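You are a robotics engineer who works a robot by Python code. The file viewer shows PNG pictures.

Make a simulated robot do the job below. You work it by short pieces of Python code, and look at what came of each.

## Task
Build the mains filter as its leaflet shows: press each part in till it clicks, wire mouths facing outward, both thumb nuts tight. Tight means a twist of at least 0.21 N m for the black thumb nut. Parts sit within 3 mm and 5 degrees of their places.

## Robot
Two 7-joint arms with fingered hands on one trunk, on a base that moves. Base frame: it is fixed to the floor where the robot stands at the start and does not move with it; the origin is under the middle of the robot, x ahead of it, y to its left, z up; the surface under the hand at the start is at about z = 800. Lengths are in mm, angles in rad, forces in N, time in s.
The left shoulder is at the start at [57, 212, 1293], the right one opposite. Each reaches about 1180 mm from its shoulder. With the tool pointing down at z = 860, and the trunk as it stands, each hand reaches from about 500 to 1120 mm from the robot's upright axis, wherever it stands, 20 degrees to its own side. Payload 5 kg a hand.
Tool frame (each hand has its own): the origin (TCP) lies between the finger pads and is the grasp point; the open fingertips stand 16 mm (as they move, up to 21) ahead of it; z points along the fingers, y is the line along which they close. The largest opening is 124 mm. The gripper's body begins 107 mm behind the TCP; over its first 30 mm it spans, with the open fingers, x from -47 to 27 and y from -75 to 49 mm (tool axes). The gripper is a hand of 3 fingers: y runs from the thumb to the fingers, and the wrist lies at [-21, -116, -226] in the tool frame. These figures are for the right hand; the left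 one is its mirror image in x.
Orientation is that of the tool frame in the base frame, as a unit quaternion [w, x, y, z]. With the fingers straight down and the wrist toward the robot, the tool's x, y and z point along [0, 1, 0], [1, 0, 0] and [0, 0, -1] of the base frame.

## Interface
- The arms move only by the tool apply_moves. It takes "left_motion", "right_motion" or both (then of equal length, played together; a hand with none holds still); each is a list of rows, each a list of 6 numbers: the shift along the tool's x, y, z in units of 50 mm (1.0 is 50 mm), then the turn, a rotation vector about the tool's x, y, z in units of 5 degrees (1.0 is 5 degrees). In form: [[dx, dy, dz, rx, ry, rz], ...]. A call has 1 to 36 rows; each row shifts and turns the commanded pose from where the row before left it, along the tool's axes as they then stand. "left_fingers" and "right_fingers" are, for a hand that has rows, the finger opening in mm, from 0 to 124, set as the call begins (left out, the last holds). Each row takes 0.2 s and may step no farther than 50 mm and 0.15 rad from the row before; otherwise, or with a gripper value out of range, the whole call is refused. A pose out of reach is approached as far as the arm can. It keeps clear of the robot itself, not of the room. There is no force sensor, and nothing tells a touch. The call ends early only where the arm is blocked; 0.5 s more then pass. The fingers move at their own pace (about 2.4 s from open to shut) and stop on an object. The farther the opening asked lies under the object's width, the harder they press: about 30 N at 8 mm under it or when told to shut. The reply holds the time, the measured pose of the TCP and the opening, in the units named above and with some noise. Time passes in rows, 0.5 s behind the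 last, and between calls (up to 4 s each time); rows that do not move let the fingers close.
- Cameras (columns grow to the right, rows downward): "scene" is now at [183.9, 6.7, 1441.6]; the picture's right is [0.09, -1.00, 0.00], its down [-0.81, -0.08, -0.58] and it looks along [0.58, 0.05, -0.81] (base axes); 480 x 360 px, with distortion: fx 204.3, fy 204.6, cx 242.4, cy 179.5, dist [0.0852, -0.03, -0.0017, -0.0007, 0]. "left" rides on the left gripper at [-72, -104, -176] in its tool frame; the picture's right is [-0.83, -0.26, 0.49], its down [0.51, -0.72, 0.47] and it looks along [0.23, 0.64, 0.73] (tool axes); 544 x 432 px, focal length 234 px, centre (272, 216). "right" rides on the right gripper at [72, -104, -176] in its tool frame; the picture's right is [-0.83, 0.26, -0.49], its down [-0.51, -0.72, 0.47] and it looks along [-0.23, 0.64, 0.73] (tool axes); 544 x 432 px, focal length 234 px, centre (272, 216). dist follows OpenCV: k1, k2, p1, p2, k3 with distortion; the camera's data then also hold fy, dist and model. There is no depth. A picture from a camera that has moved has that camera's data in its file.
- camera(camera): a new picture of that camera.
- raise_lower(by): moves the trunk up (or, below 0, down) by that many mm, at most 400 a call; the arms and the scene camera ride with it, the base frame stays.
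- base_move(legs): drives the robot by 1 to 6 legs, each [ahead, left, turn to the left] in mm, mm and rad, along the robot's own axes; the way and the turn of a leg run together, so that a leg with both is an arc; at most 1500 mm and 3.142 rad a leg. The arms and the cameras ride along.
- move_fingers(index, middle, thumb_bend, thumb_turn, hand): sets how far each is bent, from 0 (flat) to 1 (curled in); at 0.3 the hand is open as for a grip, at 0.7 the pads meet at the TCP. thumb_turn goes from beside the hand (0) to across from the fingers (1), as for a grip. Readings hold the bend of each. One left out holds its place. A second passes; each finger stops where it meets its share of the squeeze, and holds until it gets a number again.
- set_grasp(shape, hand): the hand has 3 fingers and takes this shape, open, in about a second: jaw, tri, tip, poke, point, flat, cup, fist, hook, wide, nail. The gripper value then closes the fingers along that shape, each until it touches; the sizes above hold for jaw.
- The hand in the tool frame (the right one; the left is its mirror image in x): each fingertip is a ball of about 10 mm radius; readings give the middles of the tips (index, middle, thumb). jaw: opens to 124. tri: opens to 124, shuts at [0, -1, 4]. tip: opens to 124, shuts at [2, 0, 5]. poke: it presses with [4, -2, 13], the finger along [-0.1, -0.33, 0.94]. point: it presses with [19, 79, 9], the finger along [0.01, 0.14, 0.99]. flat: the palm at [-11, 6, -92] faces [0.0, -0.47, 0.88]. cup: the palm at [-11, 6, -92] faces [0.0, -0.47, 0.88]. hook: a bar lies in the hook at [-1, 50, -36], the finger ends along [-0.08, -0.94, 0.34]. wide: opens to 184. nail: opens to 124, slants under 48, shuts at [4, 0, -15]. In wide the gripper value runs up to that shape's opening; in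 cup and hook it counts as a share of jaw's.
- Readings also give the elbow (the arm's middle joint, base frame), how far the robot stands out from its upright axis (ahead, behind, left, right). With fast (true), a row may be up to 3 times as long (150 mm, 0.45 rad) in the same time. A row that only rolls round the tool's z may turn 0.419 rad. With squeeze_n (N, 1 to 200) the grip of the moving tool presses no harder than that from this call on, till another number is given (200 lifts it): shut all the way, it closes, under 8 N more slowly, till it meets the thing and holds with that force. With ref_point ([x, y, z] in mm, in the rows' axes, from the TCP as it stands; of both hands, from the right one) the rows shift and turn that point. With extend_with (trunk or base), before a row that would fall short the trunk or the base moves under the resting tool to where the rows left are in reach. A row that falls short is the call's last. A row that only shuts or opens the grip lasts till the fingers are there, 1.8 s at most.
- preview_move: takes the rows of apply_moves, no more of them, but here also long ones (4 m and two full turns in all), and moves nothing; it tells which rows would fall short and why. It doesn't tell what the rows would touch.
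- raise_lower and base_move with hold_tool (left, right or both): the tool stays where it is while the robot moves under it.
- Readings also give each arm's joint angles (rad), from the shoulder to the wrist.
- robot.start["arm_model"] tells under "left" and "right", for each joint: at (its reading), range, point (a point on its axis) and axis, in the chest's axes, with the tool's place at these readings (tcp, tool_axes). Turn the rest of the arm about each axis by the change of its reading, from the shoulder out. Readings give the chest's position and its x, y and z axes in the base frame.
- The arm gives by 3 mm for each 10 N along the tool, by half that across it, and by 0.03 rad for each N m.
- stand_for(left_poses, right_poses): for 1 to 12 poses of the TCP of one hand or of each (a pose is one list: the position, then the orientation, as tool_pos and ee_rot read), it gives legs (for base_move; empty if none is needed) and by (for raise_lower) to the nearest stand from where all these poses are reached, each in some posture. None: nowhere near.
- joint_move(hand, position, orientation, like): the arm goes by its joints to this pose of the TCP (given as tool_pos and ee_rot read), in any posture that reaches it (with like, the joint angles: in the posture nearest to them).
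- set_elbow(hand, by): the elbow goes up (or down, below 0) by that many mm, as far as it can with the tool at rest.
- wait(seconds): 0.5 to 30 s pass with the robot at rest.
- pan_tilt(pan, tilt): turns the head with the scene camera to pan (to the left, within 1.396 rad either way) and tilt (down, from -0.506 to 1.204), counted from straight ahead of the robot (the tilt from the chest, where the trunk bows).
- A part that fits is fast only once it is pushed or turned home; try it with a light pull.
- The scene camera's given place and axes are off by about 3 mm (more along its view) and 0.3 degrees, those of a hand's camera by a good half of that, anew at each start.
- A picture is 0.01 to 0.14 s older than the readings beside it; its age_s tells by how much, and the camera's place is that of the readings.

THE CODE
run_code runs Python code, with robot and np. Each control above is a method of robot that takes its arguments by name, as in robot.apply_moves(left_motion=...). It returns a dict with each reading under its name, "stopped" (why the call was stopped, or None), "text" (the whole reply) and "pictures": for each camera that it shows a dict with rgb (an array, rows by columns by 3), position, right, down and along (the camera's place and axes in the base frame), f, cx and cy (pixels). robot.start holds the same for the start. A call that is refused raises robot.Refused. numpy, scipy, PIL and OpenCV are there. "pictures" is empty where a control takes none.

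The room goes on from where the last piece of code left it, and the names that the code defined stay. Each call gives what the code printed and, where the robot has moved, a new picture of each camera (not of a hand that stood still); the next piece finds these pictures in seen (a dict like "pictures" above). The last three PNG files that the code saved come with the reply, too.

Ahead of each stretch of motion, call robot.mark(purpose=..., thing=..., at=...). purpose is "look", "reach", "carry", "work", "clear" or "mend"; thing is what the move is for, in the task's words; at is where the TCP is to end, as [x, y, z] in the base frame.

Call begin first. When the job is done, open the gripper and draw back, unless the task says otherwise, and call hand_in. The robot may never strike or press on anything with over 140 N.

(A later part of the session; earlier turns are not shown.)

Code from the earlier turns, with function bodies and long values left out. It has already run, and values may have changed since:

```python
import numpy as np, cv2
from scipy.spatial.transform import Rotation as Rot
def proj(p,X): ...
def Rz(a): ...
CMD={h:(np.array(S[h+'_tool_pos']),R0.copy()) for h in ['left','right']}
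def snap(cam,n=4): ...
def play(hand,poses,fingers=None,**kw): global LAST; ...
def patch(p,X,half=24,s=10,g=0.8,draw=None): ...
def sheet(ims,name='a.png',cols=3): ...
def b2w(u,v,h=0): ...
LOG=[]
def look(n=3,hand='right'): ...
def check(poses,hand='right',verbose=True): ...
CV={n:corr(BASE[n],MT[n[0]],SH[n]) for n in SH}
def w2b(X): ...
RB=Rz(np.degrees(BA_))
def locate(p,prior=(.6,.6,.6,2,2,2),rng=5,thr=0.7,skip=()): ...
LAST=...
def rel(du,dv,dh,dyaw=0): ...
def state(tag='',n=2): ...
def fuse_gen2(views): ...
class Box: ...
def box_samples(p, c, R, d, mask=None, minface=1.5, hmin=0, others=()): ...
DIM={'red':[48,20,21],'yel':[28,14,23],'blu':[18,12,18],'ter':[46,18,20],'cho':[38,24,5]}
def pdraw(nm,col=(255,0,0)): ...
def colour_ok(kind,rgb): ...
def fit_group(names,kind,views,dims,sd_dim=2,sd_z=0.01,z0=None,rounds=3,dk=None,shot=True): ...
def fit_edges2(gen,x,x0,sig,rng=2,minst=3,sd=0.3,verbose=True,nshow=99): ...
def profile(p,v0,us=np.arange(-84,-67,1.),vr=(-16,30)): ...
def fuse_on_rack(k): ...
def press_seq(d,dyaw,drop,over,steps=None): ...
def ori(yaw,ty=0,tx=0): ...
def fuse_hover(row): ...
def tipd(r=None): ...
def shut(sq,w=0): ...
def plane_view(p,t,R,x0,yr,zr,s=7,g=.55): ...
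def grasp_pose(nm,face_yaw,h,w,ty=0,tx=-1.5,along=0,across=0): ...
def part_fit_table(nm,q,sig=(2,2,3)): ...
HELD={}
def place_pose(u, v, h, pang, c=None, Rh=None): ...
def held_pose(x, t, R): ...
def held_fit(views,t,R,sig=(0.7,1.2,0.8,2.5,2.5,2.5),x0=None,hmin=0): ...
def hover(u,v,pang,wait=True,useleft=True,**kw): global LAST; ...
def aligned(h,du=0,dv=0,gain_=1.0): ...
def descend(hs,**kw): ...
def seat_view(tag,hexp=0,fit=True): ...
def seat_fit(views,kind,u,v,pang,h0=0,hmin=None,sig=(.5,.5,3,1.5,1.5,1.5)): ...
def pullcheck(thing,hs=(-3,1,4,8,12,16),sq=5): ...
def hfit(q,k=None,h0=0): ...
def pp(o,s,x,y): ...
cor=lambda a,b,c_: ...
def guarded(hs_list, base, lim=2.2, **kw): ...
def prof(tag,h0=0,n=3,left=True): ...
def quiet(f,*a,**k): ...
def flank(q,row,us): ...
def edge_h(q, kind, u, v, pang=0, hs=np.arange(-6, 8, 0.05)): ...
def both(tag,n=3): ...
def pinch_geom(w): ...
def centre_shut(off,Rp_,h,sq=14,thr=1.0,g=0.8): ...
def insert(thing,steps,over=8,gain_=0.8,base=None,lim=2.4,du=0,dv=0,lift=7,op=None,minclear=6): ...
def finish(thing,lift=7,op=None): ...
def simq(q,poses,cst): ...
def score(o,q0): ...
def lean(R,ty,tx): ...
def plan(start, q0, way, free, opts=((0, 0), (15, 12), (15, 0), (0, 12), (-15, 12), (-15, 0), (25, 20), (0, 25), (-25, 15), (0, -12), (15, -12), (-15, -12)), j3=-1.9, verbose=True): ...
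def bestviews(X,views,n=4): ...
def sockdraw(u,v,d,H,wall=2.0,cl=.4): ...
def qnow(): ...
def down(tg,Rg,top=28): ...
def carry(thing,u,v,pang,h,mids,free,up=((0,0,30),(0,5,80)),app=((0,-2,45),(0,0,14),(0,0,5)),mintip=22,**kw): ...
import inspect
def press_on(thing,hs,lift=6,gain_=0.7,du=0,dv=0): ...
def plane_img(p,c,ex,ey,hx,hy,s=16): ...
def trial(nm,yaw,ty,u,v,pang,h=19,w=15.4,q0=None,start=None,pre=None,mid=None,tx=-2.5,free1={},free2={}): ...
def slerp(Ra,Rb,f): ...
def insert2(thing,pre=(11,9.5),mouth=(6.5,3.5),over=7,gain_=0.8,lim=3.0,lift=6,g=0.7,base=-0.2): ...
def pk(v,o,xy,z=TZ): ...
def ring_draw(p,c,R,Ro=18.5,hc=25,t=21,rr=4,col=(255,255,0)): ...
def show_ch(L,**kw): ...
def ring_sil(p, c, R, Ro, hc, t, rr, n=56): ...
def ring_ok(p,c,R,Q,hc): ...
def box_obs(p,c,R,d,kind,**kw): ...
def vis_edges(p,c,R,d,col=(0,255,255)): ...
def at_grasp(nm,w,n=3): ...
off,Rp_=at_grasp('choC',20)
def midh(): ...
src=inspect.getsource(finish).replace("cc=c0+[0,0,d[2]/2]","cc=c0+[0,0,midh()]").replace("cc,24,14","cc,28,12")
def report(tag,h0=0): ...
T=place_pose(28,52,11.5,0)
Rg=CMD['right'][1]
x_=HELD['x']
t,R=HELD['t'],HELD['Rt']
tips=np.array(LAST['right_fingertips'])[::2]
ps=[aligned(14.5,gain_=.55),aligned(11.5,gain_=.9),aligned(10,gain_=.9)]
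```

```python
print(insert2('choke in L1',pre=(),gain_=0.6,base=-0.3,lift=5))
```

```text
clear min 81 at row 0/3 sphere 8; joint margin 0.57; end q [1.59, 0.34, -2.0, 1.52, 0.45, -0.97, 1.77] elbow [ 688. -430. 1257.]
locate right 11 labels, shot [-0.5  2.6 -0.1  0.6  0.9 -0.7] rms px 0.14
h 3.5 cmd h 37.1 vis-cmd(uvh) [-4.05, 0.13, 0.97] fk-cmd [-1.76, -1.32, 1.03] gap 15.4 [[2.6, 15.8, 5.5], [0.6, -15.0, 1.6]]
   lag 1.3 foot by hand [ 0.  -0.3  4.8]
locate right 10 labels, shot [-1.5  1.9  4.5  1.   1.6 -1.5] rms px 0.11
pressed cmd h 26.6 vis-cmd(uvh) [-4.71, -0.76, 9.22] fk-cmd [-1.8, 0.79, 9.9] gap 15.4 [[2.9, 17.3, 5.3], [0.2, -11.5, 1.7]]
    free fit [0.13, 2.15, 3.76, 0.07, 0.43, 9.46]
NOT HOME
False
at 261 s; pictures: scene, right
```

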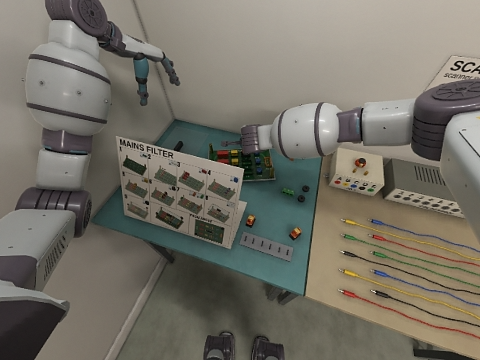

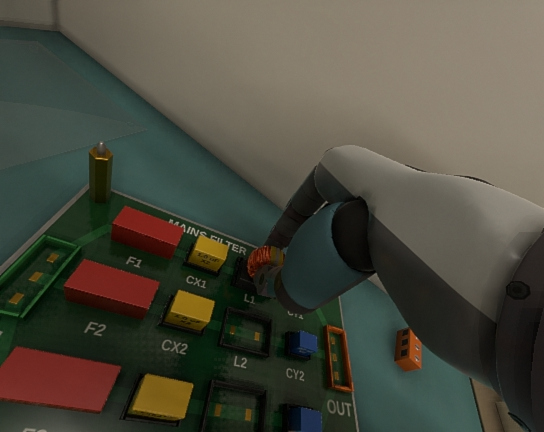

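```python
q,k,t,R=both('stuck',6)
x=held_fit([q,k],t,R,sig=(3,3,8,8,8,5),x0=HELD['x']+[0,2,2,0,0,0]); c_,Rp_=held_pose(x,t,R); d=DIM['cho']
print('foot',(w2b(c_)-[28,52,0]).round(2),np.degrees(Rot.from_matrix(RB.T@Rp_).as_rotvec()).round(2))
cc=c_+[0,0,14]; sheet([patch(q,cc,36,9,.45,vis_edges(q,c_,Rp_,d)),patch(k,cc,27,12,.45,vis_edges(k,c_,Rp_,d)),patch(q,cc,36,9,.45),patch(k,cc,27,12,.45)],cols=2)
```

```text
locate right 10 labels, shot [-1.5  1.9  4.5  1.   1.6 -1.5] rms px 0.11
stuck cmd h 26.6 vis-cmd(uvh) [-4.71, -0.76, 9.22] fk-cmd [-1.8, 0.79, 9.9] gap 15.4 [[2.9, 17.3, 5.3], [0.2, -11.5, 1.7]]
fit [0.57, 5.05, 7.5, -6.28, 0.68, 5.09] 
   sd [0.22, 0.18, 0.32, 0.39, 0.51, 0.5] n 127 med px 0.36
foot [-0.4  1.6  5.4] [0.3 2.  4.3]
at 261 s; pictures: a.png
```

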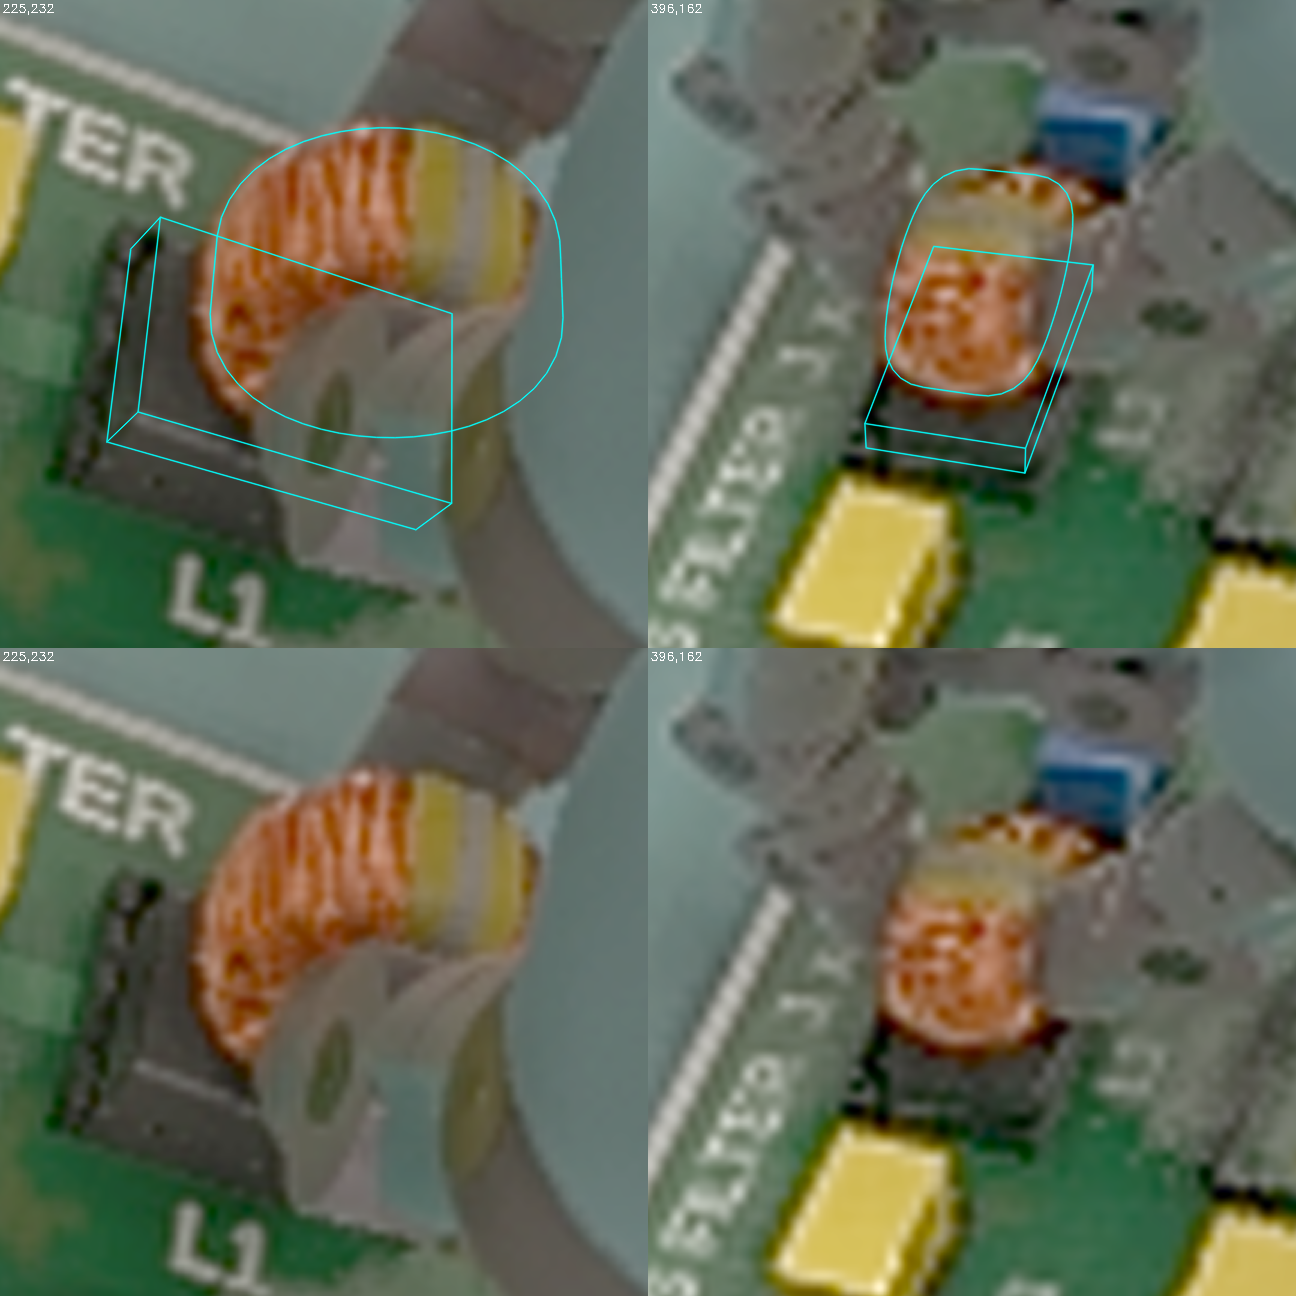

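```python
def rect(u,v,a,b,h,col): return (np.array([b2w(u+s*a/2,v+t_*b/2,h) for s,t_ in ((-1,-1),(1,-1),(1,1),(-1,1),(-1,-1))]),col)
cc=b2w(28,52,16); ims=[]
for p,hf,s in ((q,36,6),(k,27,8)):
    for h in (0,2.5,5):
        ims.append(patch(p,cc,hf,s,.45,[rect(28,52,37.4,23.3,h+7.45,(0,255,255))]+vis_edges(p,b2w(28,52,h),RB,DIM['cho'])[-1:]))
c2=b2w(28,0,5)
ims.append(patch(q,c2,36,6,.45)); ims.append(patch(q,c2,36,6,.45,[rect(28,0,43,29,0,(0,255,255)),rect(28,0,43,29,5,(255,255,0))])); ims.append(patch(q,cc,36,6,.45,[rect(28,52,43,29,0,(0,255,255)),rect(28,52,43,29,5,(255,255,0))]))
sheet(ims,cols=3)
```

```text
at 261 s; pictures: a.png
```

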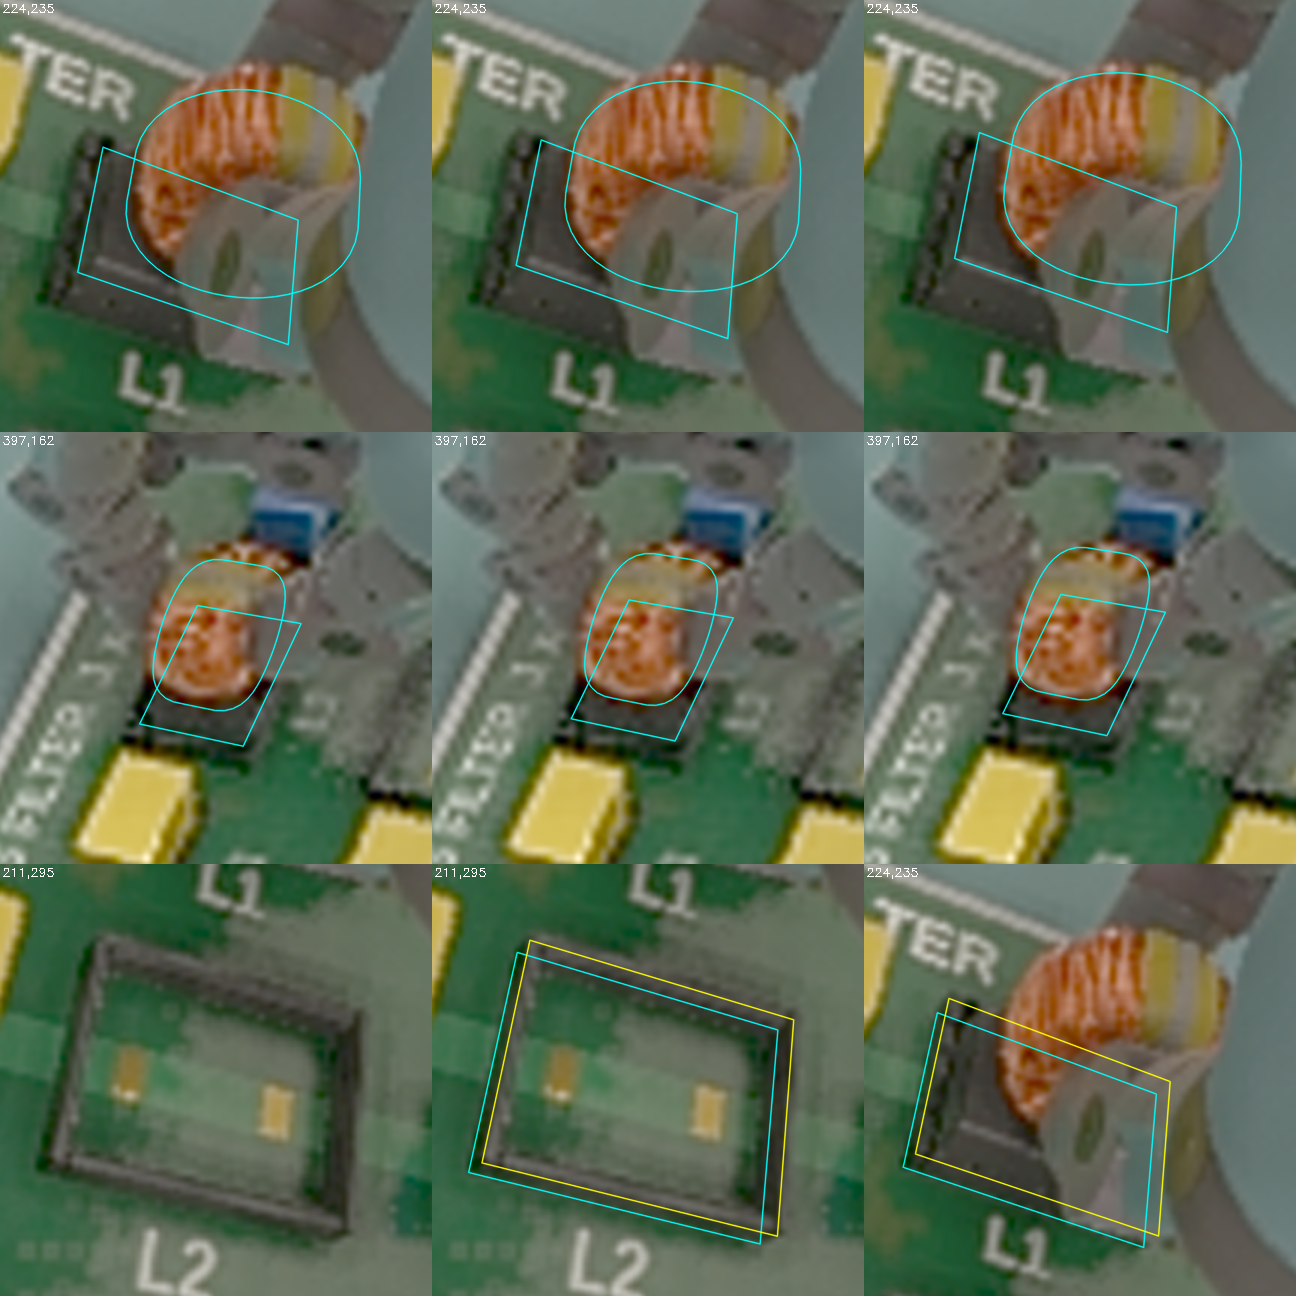

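```python
p=CV['bluA']; print(p['position'],w2b(p['position']))
cc=b2w(28,52,3)
a=patch(p,cc,66,5,.45); b=patch(p,cc,66,5,.45,[rect(28,52,42,28,0,(0,255,255)),rect(28,52,42,28,6,(255,255,0)),rect(28,52,38,24,0,(255,0,255))])
p2=CV['choC']; c3=b2w(28,0,3)
a2=patch(p2,c3,44,7.5,.45) if False else patch(p2,c3,55,6,.45); b2=patch(p2,c3,55,6,.45,[rect(28,0,42,28,0,(0,255,255)),rect(28,0,42,28,6,(255,255,0)),rect(28,0,38,24,0,(255,0,255))])
sheet([a,b,a2,b2],cols=2)
```

```text
[869.8  -9.3 950.6] [ 48.4  14.7 137.6]
at 261 s; pictures: a.png
```

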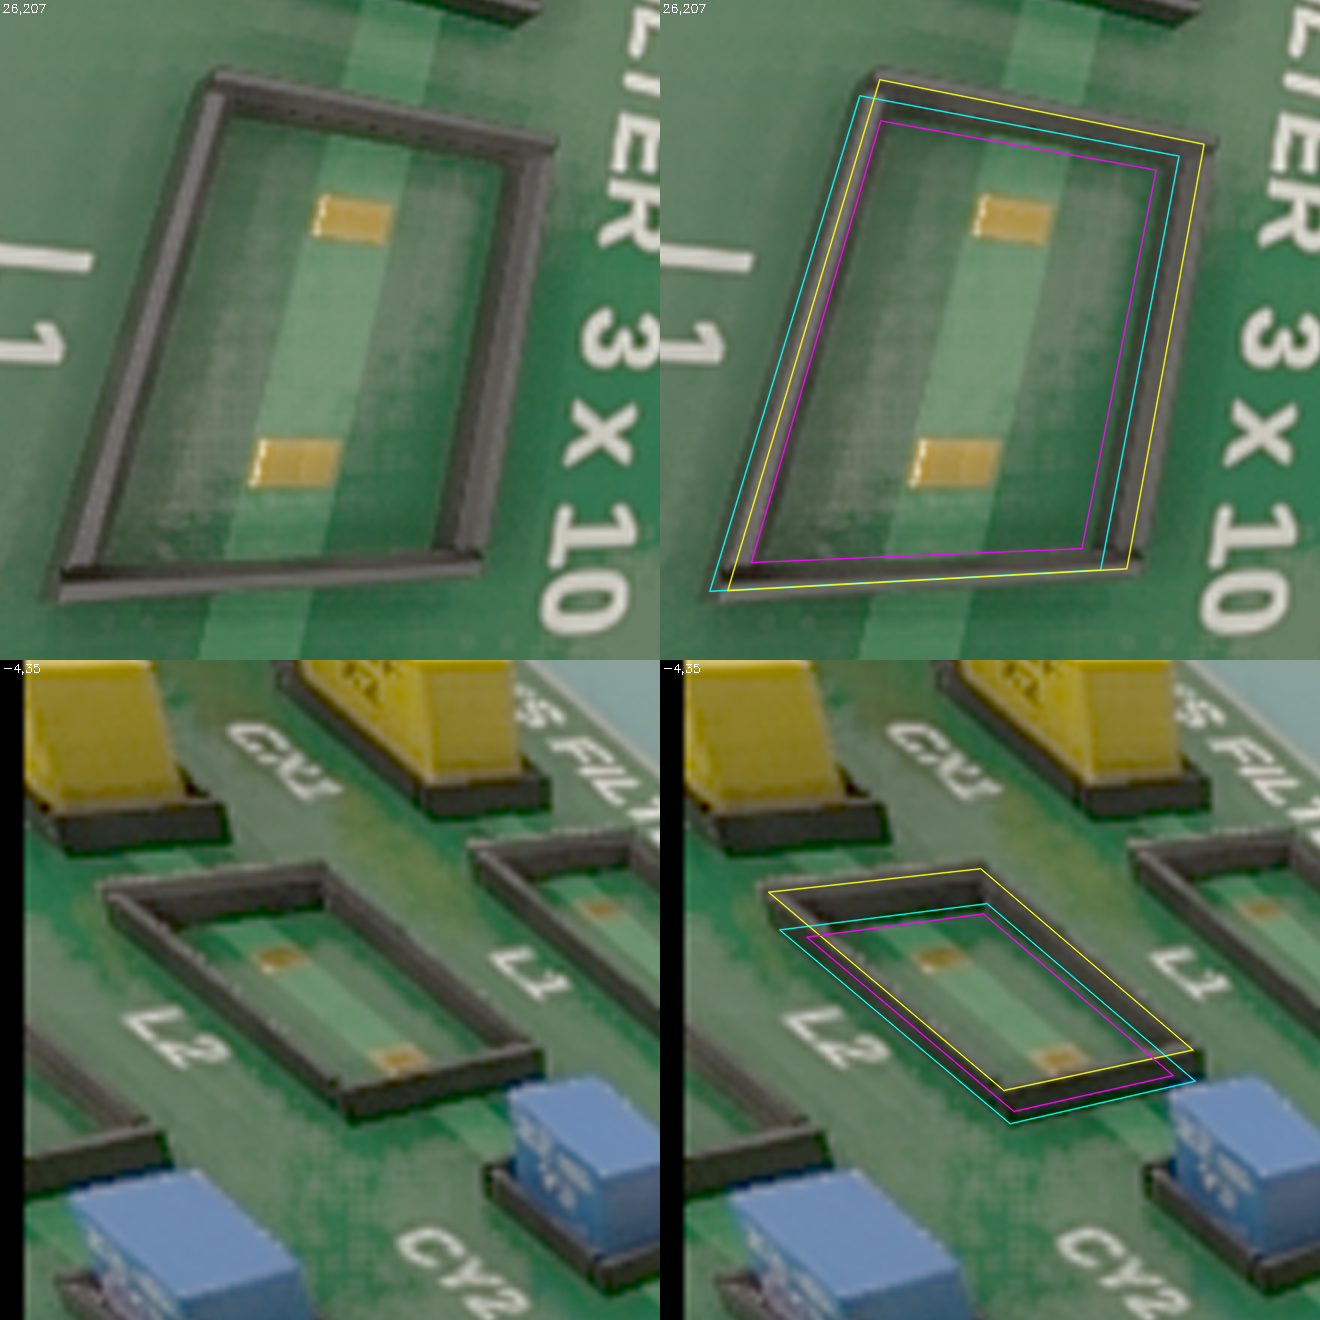

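```python
def patch2(p,X,half,s,lo,hi,draw=None):
    p2=dict(p); p2['rgb']=np.clip((np.asarray(p['rgb'],float)-lo)/(hi-lo),0,1)*255; p2['rgb']=p2['rgb'].astype(np.uint8)
    return patch(p2,X,half,s,.8,draw)
qq=locate(look(16)); kk=locate(snap('left',16))
cc=b2w(14,50,8); c2=b2w(14,52,8)
dr=[rect(28,52,44,30,6.3,(255,255,0)),rect(28,52,37.4,23.3,12.5,(0,255,255))]
sheet([patch2(qq,cc,22,15,0,90),patch2(kk,c2,15,22,0,110),patch2(qq,cc,22,15,0,90,dr),patch2(kk,c2,15,22,0,110,dr)],cols=2)
print(w2b(qq['position']),w2b(kk['position']))
```

```text
locate right 10 labels, shot [-1.5  1.9  4.5  1.   1.6 -1.5] rms px 0.11
locate left 15 labels, shot [-0.  -0.7  0.1 -1.7  0.1 -0.9] rms px 0.06
[-50.3 -70.3 197.1] [-262.1  -54.7  484.5]
at 261 s; pictures: a.png
```

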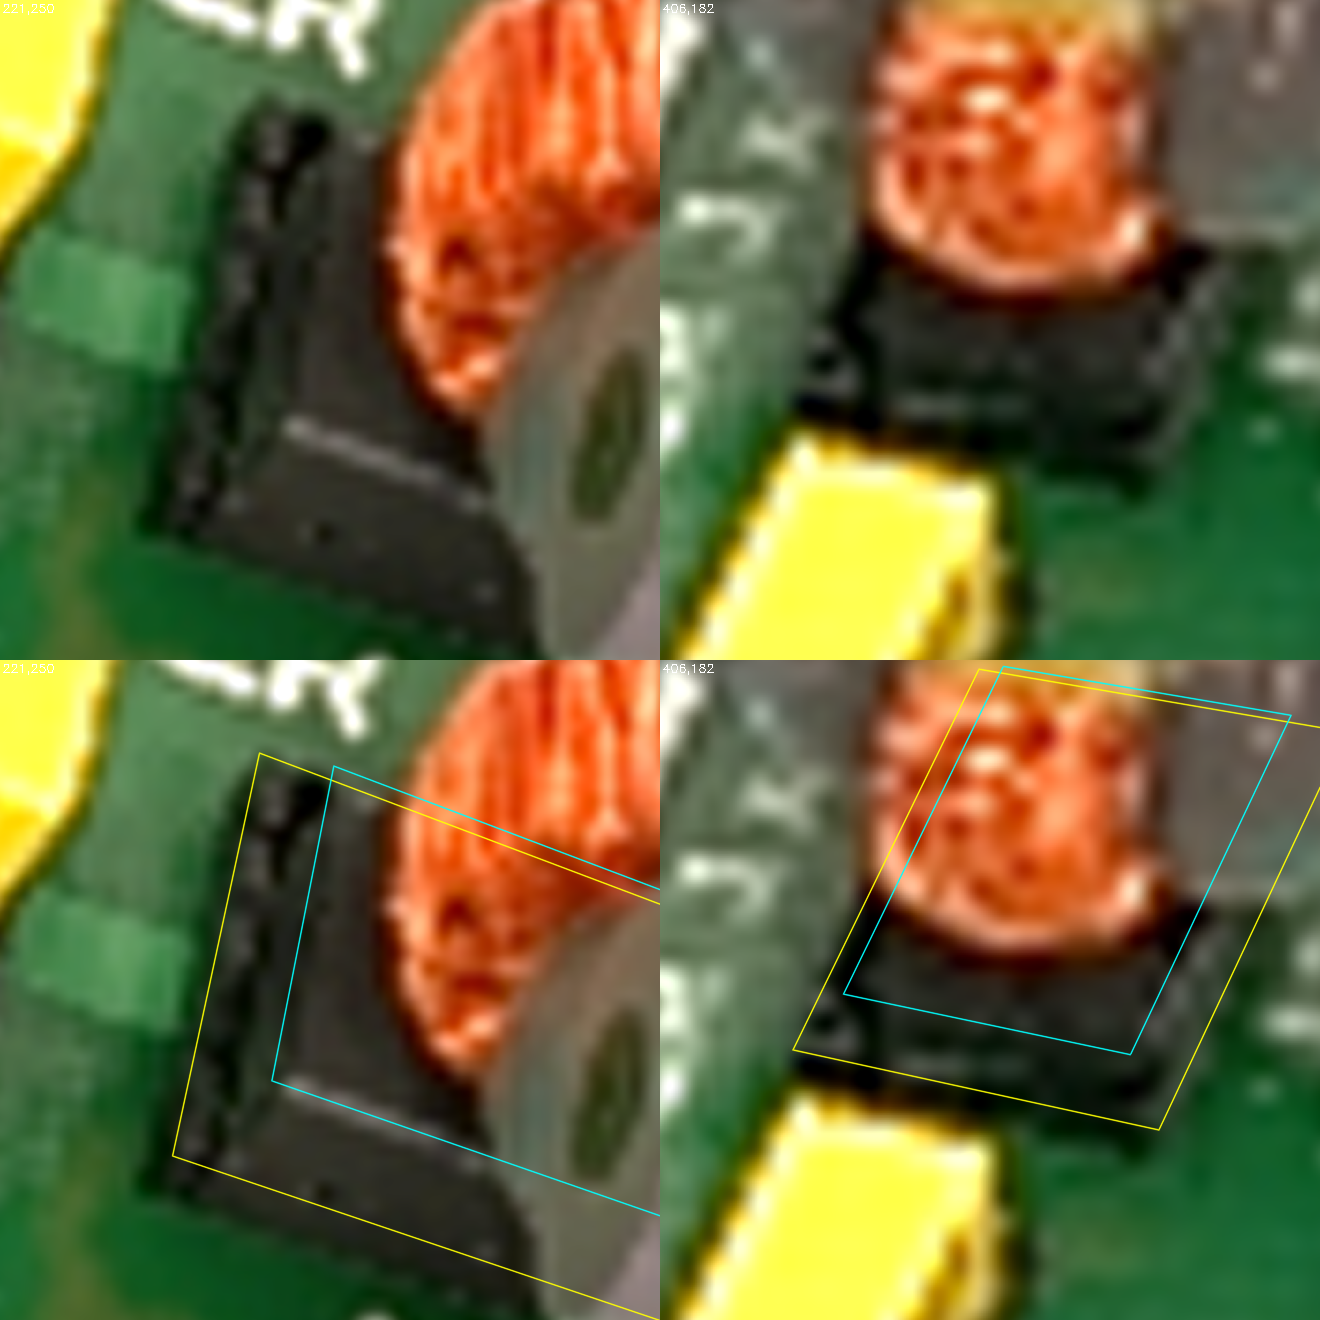

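```python
q_above=LOG[-4] if False else None
robot.mark(purpose='mend',thing='first choke, caught on the socket rim',at=rel(0,1.3,13)[0].tolist())
play('right',[rel(0,0.2,5),rel(0,0.7,10),rel(0,1.3,13)])
qq,t,R=state('lifted',10); kk=locate(snap('left',10))
x=held_fit([qq,kk],t,R,sig=(3,3,8,8,8,5),x0=HELD['x']+[0,0.5,2,0,0,0]); c_,Rp_=held_pose(x,t,R); d=DIM['cho']
print('foot',(w2b(c_)-[28,52,0]).round(2),np.degrees(Rot.from_matrix(RB.T@Rp_).as_rotvec()).round(2))
cc=c_+[0,0,12]; dr=lambda p:vis_edges(p,c_,Rp_,d)
sheet([patch2(qq,cc,33,10,0,130),patch2(kk,cc,22,15,0,130),patch2(qq,cc,33,10,0,130,dr(qq)),patch2(kk,cc,22,15,0,130,dr(kk))],cols=2)
```

```text
locate right 10 labels, shot [-0.4  2.  -0.7  0.1  1.5 -1.3] rms px 0.1
lifted cmd h 39.6 vis-cmd(uvh) [-3.38, 0.24, -0.1] fk-cmd [-1.35, -0.44, 1.1] gap 14.4 [[3.2, 15.5, 4.3], [-1.3, -13.6, 1.3]]
locate left 15 labels, shot [-0.1 -0.5  0.3 -2.9 -0.2 -0.3] rms px 0.05
fit [-0.35, 3.4, 7.18, -13.33, -2.31, -2.61] 
   sd [0.21, 0.16, 0.29, 0.39, 0.41, 0.51] n 126 med px 0.23
foot [ 1.4 -1.9  8.8] [-6.8 -0.6 -3.5]
at 263 s; pictures: scene, right, a.png
```

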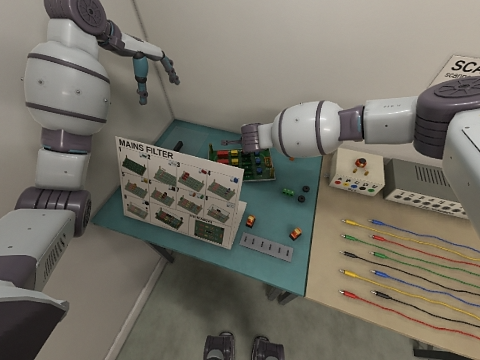

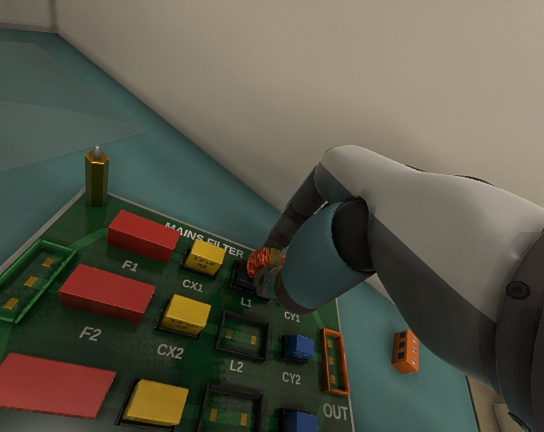

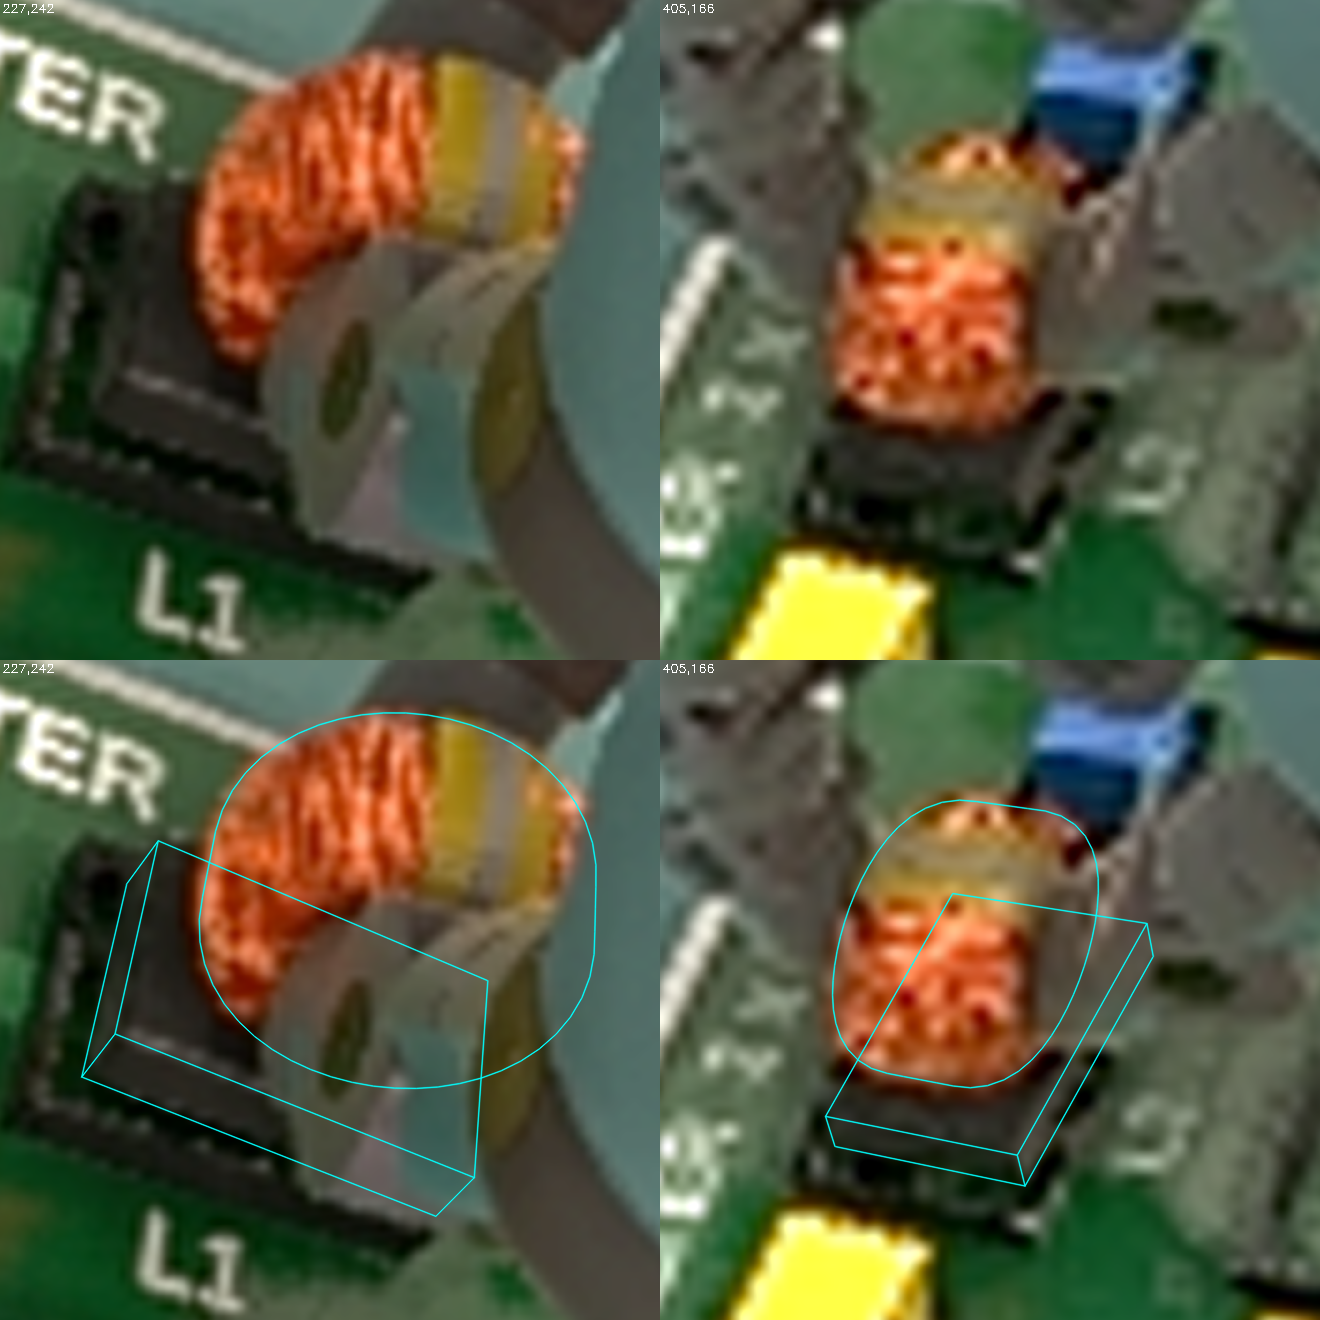

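```python
def lum(p):
    if 'lum' not in p:
        g=np.asarray(p['rgb'],float)@[.3,.59,.11]; p['lum']=np.sqrt(np.maximum(g,0))
    return p['lum']
def prof(p,X,D,rng=3,step=.125):
    uv=proj(p,X); tn=proj(p,X+D*.05)-uv; tn/=np.linalg.norm(tn,axis=1)[:,None]; nr=np.stack([tn[:,1],-tn[:,0]],1); ts=np.arange(-rng,rng+.01,step)
    m=(uv[:,None]+nr[:,None]*ts[None,:,None]).astype(np.float32); I=cv2.remap(lum(p).astype(np.float32),m[...,0],m[...,1],cv2.INTER_CUBIC)
    return ts,I.mean(0),uv,nr
def seg(c,R,a,b,n=12):
    a,b=np.array(a,float),np.array(b,float); P=a+np.linspace(0,1,n)[:,None]*(b-a); return c+P@R.T,np.tile(R@(b-a)/np.linalg.norm(b-a),(n,1))
L_,W_,H_=np.array(DIM['cho'])/[2,2,1]
SEG={'near top':((-L_+1.5,-W_,H_),(-L_+11,-W_,H_)),'near bot':((-L_+2,-W_,0),(-L_+16,-W_,0)),'left top':((-L_,-W_+2,H_),(-L_,W_-3,H_)),'left bot':((-L_,-W_+2,0),(-L_,W_-6,0)),'far top':((-L_+.8,W_,H_),(-L_+3.5,W_,H_))}
def show_prof(p,c,R,keys):
    for k_ in keys:
        ts,I,uv,nr=prof(p,*seg(c,R,*SEG[k_]),rng=3,step=.5); print('%-9s nr'%k_,nr[0].round(1),I.round(1).tolist())
print('table view (known pose)'); p0=CV['choC']; c0_,R0_=part_fit_table('choC',p0); show_prof(p0,c0_,R0_,SEG)
for v,h in ((-0.8,8.8),):
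    c1=b2w(28+1.4,52+v,h); R1=RB@Rot.from_rotvec(np.radians([-6,0,0])).as_matrix(); print('now',v,h); show_prof(qq,c1,R1,SEG)
    cc=c1+[0,0,12]; dr=lambda p:vis_edges(p,c1,R1,d)
    sheet([patch2(qq,cc,33,10,0,130,dr(qq)),patch2(kk,cc,22,15,0,130,dr(kk)),patch2(p0,c0_+[0,0,12],33,10,0,130,vis_edges(p0,c0_,R0_,d)),patch2(p0,c0_+[0,0,12],33,10,0,130)],cols=2)
```

```text
table view (known pose)
fit [933.79, -239.77, -48.51] 
   sd [0.09, 0.09, 0.56] n 63 med px 0.27
near top  nr [ 0.3 -0.9] [4.800000190734863, 3.9000000953674316, 3.5999999046325684, 3.700000047683716, 3.9000000953674316, 4.300000190734863, 5.0, 5.400000095367432, 5.099999904632568, 4.599999904632568, 4.300000190734863, 4.199999809265137, 4.199999809265137]
near bot  nr [ 0.3 -0.9] [7.400000095367432, 7.400000095367432, 7.400000095367432, 7.5, 7.400000095367432, 6.699999809265137, 5.300000190734863, 4.099999904632568, 3.5999999046325684, 3.5999999046325684, 3.799999952316284, 4.099999904632568, 4.599999904632568]
left top  nr [-1.  -0.3] [4.400000095367432, 4.599999904632568, 4.599999904632568, 4.699999809265137, 4.699999809265137, 4.599999904632568, 4.400000095367432, 4.400000095367432, 4.599999904632568, 5.099999904632568, 6.199999809265137, 7.199999809265137, 7.699999809265137]
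left bot  nr [-1.  -0.3] [4.800000190734863, 4.599999904632568, 4.300000190734863, 4.099999904632568, 4.300000190734863, 4.900000095367432, 6.099999904632568, 7.300000190734863, 7.800000190734863, 7.699999809265137, 7.599999904632568, 7.699999809265137, 7.699999809265137]
far top   nr [ 0.4 -0.9] [4.699999809265137, 4.599999904632568, 4.400000095367432, 4.400000095367432, 4.5, 4.599999904632568, 5.199999809265137, 6.400000095367432, 7.400000095367432, 7.599999904632568, 7.5, 7.400000095367432, 7.400000095367432]
now -0.8 8.8
near top  nr [ 0.3 -0.9] [3.5, 3.5, 3.4000000953674316, 3.4000000953674316, 3.5999999046325684, 4.199999809265137, 4.900000095367432, 5.099999904632568, 4.599999904632568, 3.700000047683716, 3.0999999046325684, 3.0, 3.0]
near bot  nr [ 0.3 -0.9] [3.299999952316284, 2.700000047683716, 1.7999999523162842, 1.2000000476837158, 1.2000000476837158, 1.7999999523162842, 2.799999952316284, 3.5, 3.5, 3.4000000953674316, 3.4000000953674316, 3.4000000953674316, 3.4000000953674316]
left top  nr [-1.  -0.2] [3.200000047683716, 3.299999952316284, 3.4000000953674316, 3.5, 3.4000000953674316, 3.200000047683716, 3.299999952316284, 3.4000000953674316, 3.5, 3.4000000953674316, 3.200000047683716, 2.799999952316284, 2.4000000953674316]
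left bot  nr [-1.  -0.2] [3.4000000953674316, 3.200000047683716, 3.299999952316284, 3.4000000953674316, 3.5999999046325684, 3.5, 3.200000047683716, 2.700000047683716, 2.299999952316284, 2.200000047683716, 2.299999952316284, 2.5, 3.299999952316284]
far top   nr [ 0.4 -0.9] [3.299999952316284, 3.4000000953674316, 3.5999999046325684, 3.5999999046325684, 3.5, 3.5999999046325684, 4.0, 5.0, 5.900000095367432, 5.900000095367432, 5.5, 5.199999809265137, 5.199999809265137]
at 263 s; pictures: a.png
```

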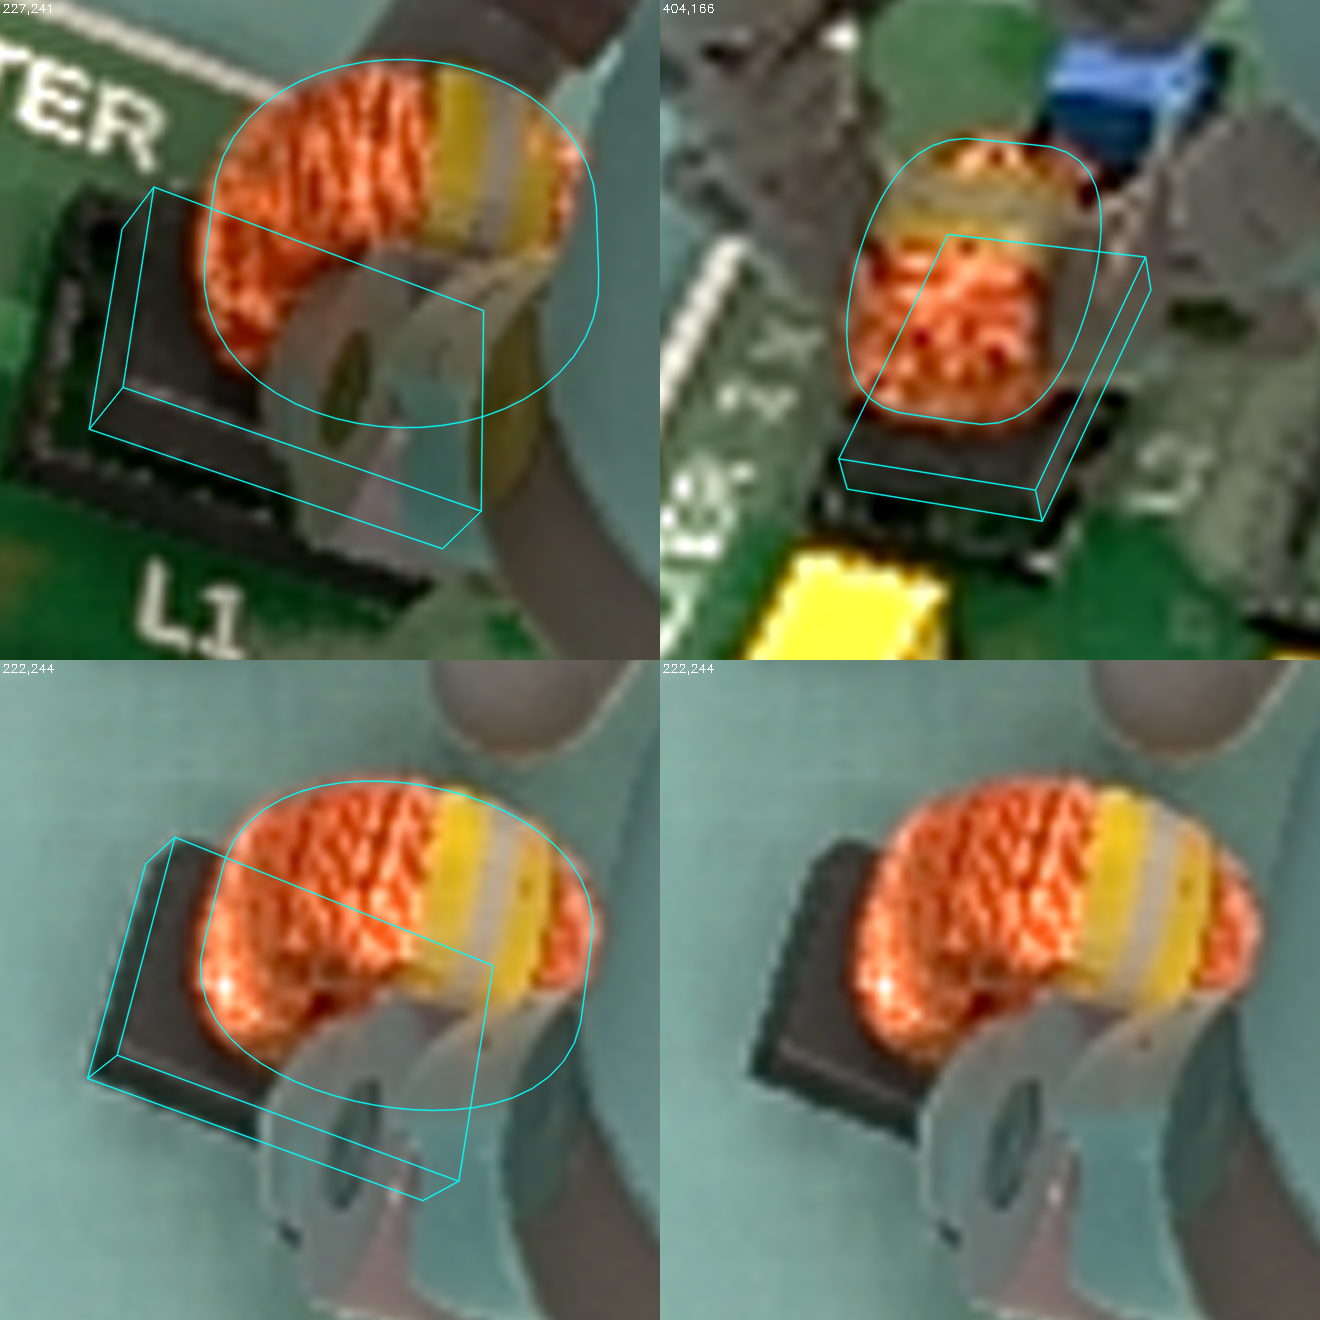

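```python
def set_held(c1,R1,t,R):
    HELD.update(c=R.T@(c1-t),R=R.T@R1,x=np.zeros(6),t=t,Rt=R,cw=c1,Rw=R1,cmd=CMD['right'])
c1=b2w(28+1.1,52-0.8,8.8); R1=RB@Rot.from_rotvec(np.radians([-4.7,0,0])).as_matrix(); set_held(c1,R1,t,R)
ps=[aligned(8.3,gain_=.6),aligned(7.3),aligned(5.5),aligned(3.5)]; check(ps)
robot.mark(purpose='work',thing='press in the choke in L1',at=aligned(0)[0].tolist())
play('right',ps)
qq,t,R=state('mouth',10); kk=locate(snap('left',10)); c1,R1=held_pose(HELD['x'],t,R); print('foot by hand',(w2b(c1)-[28,52,0]).round(2))
def show_prof(p,c,R,keys):
    for k_ in keys:
        ts,I,uv,nr=prof(p,*seg(c,R,*SEG[k_]),rng=3,step=.5); print('%-9s'%k_,' '.join('%.1f'%a for a in I))
def chk_choke(qq,kk,c1,R1):
    show_prof(qq,c1,R1,SEG); cc=c1+[0,0,14]; dr=lambda p:vis_edges(p,c1,R1,DIM['cho'])
    sheet([patch2(qq,cc,33,10,0,130,dr(qq)),patch2(kk,cc,22,15,0,130,dr(kk)),patch2(qq,cc,33,10,0,130),patch2(kk,cc,22,15,0,130)],cols=2)
chk_choke(qq,kk,c1,R1)
```

```text
clear min 68 at row 1/4 sphere 8; joint margin 0.57; end q [1.57, 0.36, -1.99, 1.56, 0.32, -1.01, 1.84] elbow [ 686. -437. 1251.]
locate right 8 labels, shot [-0.5  2.2 -0.3  0.7  0.4 -0.5] rms px 0.12
mouth cmd h 34.2 vis-cmd(uvh) [-3.19, -0.06, -0.04] fk-cmd [-0.84, -0.33, 1.24] gap 14.5 [[3.2, 15.5, 4.3], [-1.3, -13.6, 1.3]]
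locate left 15 labels, shot [-0.  -0.5  0.3 -2.7 -0.1 -0.4] rms px 0.05
foot by hand [ 0.2 -0.3  3.6]
near top  2.1 2.2 2.3 2.3 2.2 2.4 3.2 4.4 5.0 4.5 3.6 3.0 2.8
near bot  2.2 2.3 2.2 2.2 2.3 3.0 3.6 3.4 2.7 2.2 2.1 2.2 2.3
left top  3.2 3.3 3.4 3.5 3.2 2.9 2.8 3.1 3.2 3.2 3.1 3.3 3.5
left bot  2.8 2.6 2.7 2.8 2.8 2.9 3.0 3.2 3.2 3.0 2.8 2.8 2.9
far top   3.5 3.4 3.3 3.4 3.4 3.4 3.5 4.0 4.9 5.5 5.6 5.6 5.9
at 264 s; pictures: scene, right, a.png
```

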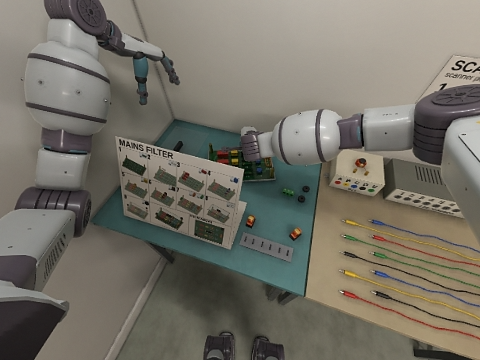

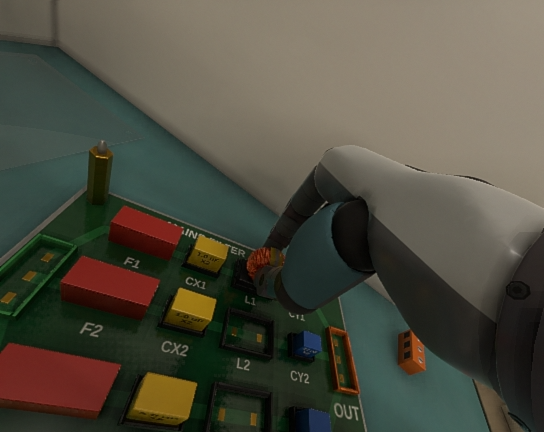

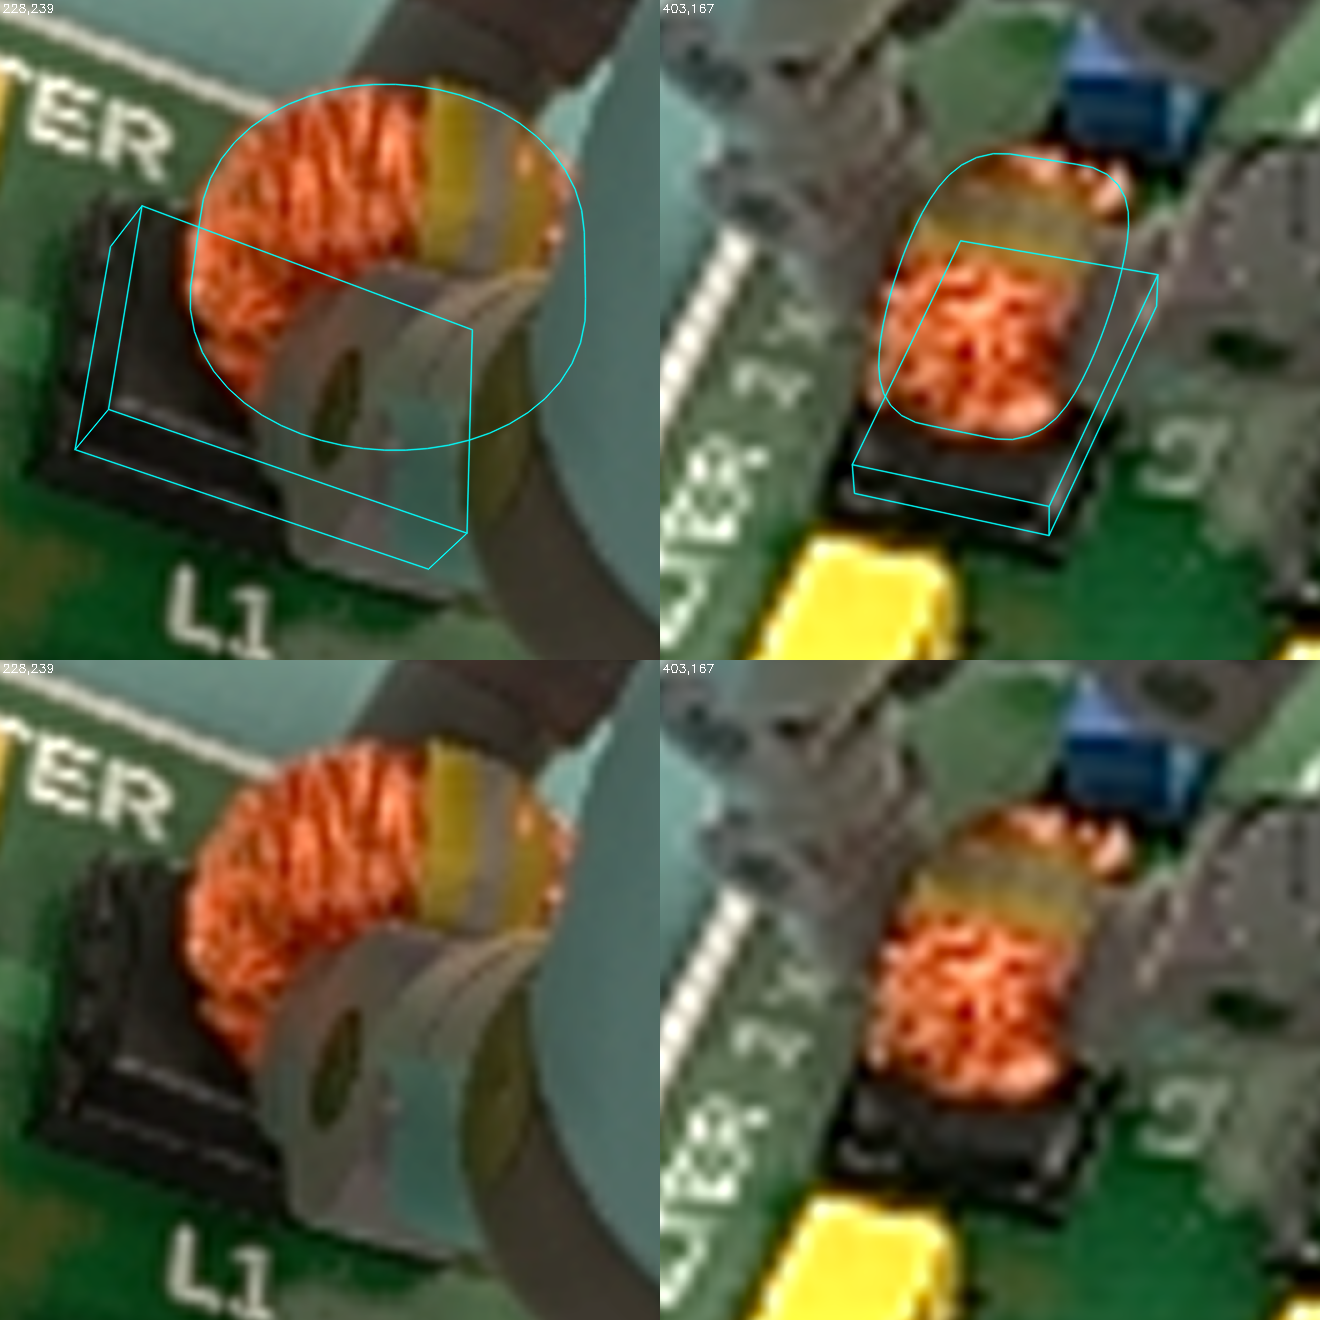

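```python
play('right',[aligned(1.8),aligned(0)])
qq,t,R=state('floor',10); kk=locate(snap('left',10)); c1,R1=held_pose(HELD['x'],t,R); print('foot by hand',(w2b(c1)-[28,52,0]).round(2))
chk_choke(qq,kk,c1,R1)
```

```text
locate right 7 labels, shot [-0.4  1.9  0.2  0.1  0.6 -0.2] rms px 0.06
floor cmd h 30.7 vis-cmd(uvh) [-3.34, -0.54, 0.66] fk-cmd [-0.87, -0.1, 3.21] gap 14.2 [[3.2, 15.5, 4.3], [-0.2, -13.3, 1.8]]
locate left 15 labels, shot [ 0.1 -0.5  0.3 -2.7 -0.1 -0.3] rms px 0.04
foot by hand [ 0.1 -0.8  0.8]
near top  3.1 3.4 3.0 2.3 1.9 1.8 1.8 2.1 3.0 4.2 4.9 4.5 3.5
near bot  3.3 3.0 2.5 2.2 2.2 2.3 2.4 2.4 2.4 2.7 3.2 3.2 2.6
left top  3.2 3.4 3.5 3.4 3.1 2.7 2.6 2.6 2.7 2.9 3.0 3.1 3.1
left bot  2.7 2.4 2.4 2.5 2.9 3.3 3.6 3.5 3.1 2.7 2.5 2.6 3.0
far top   3.1 3.1 3.3 3.4 3.5 3.6 3.6 3.6 3.7 4.4 5.2 5.6 5.3
at 265 s; pictures: scene, a.png
```

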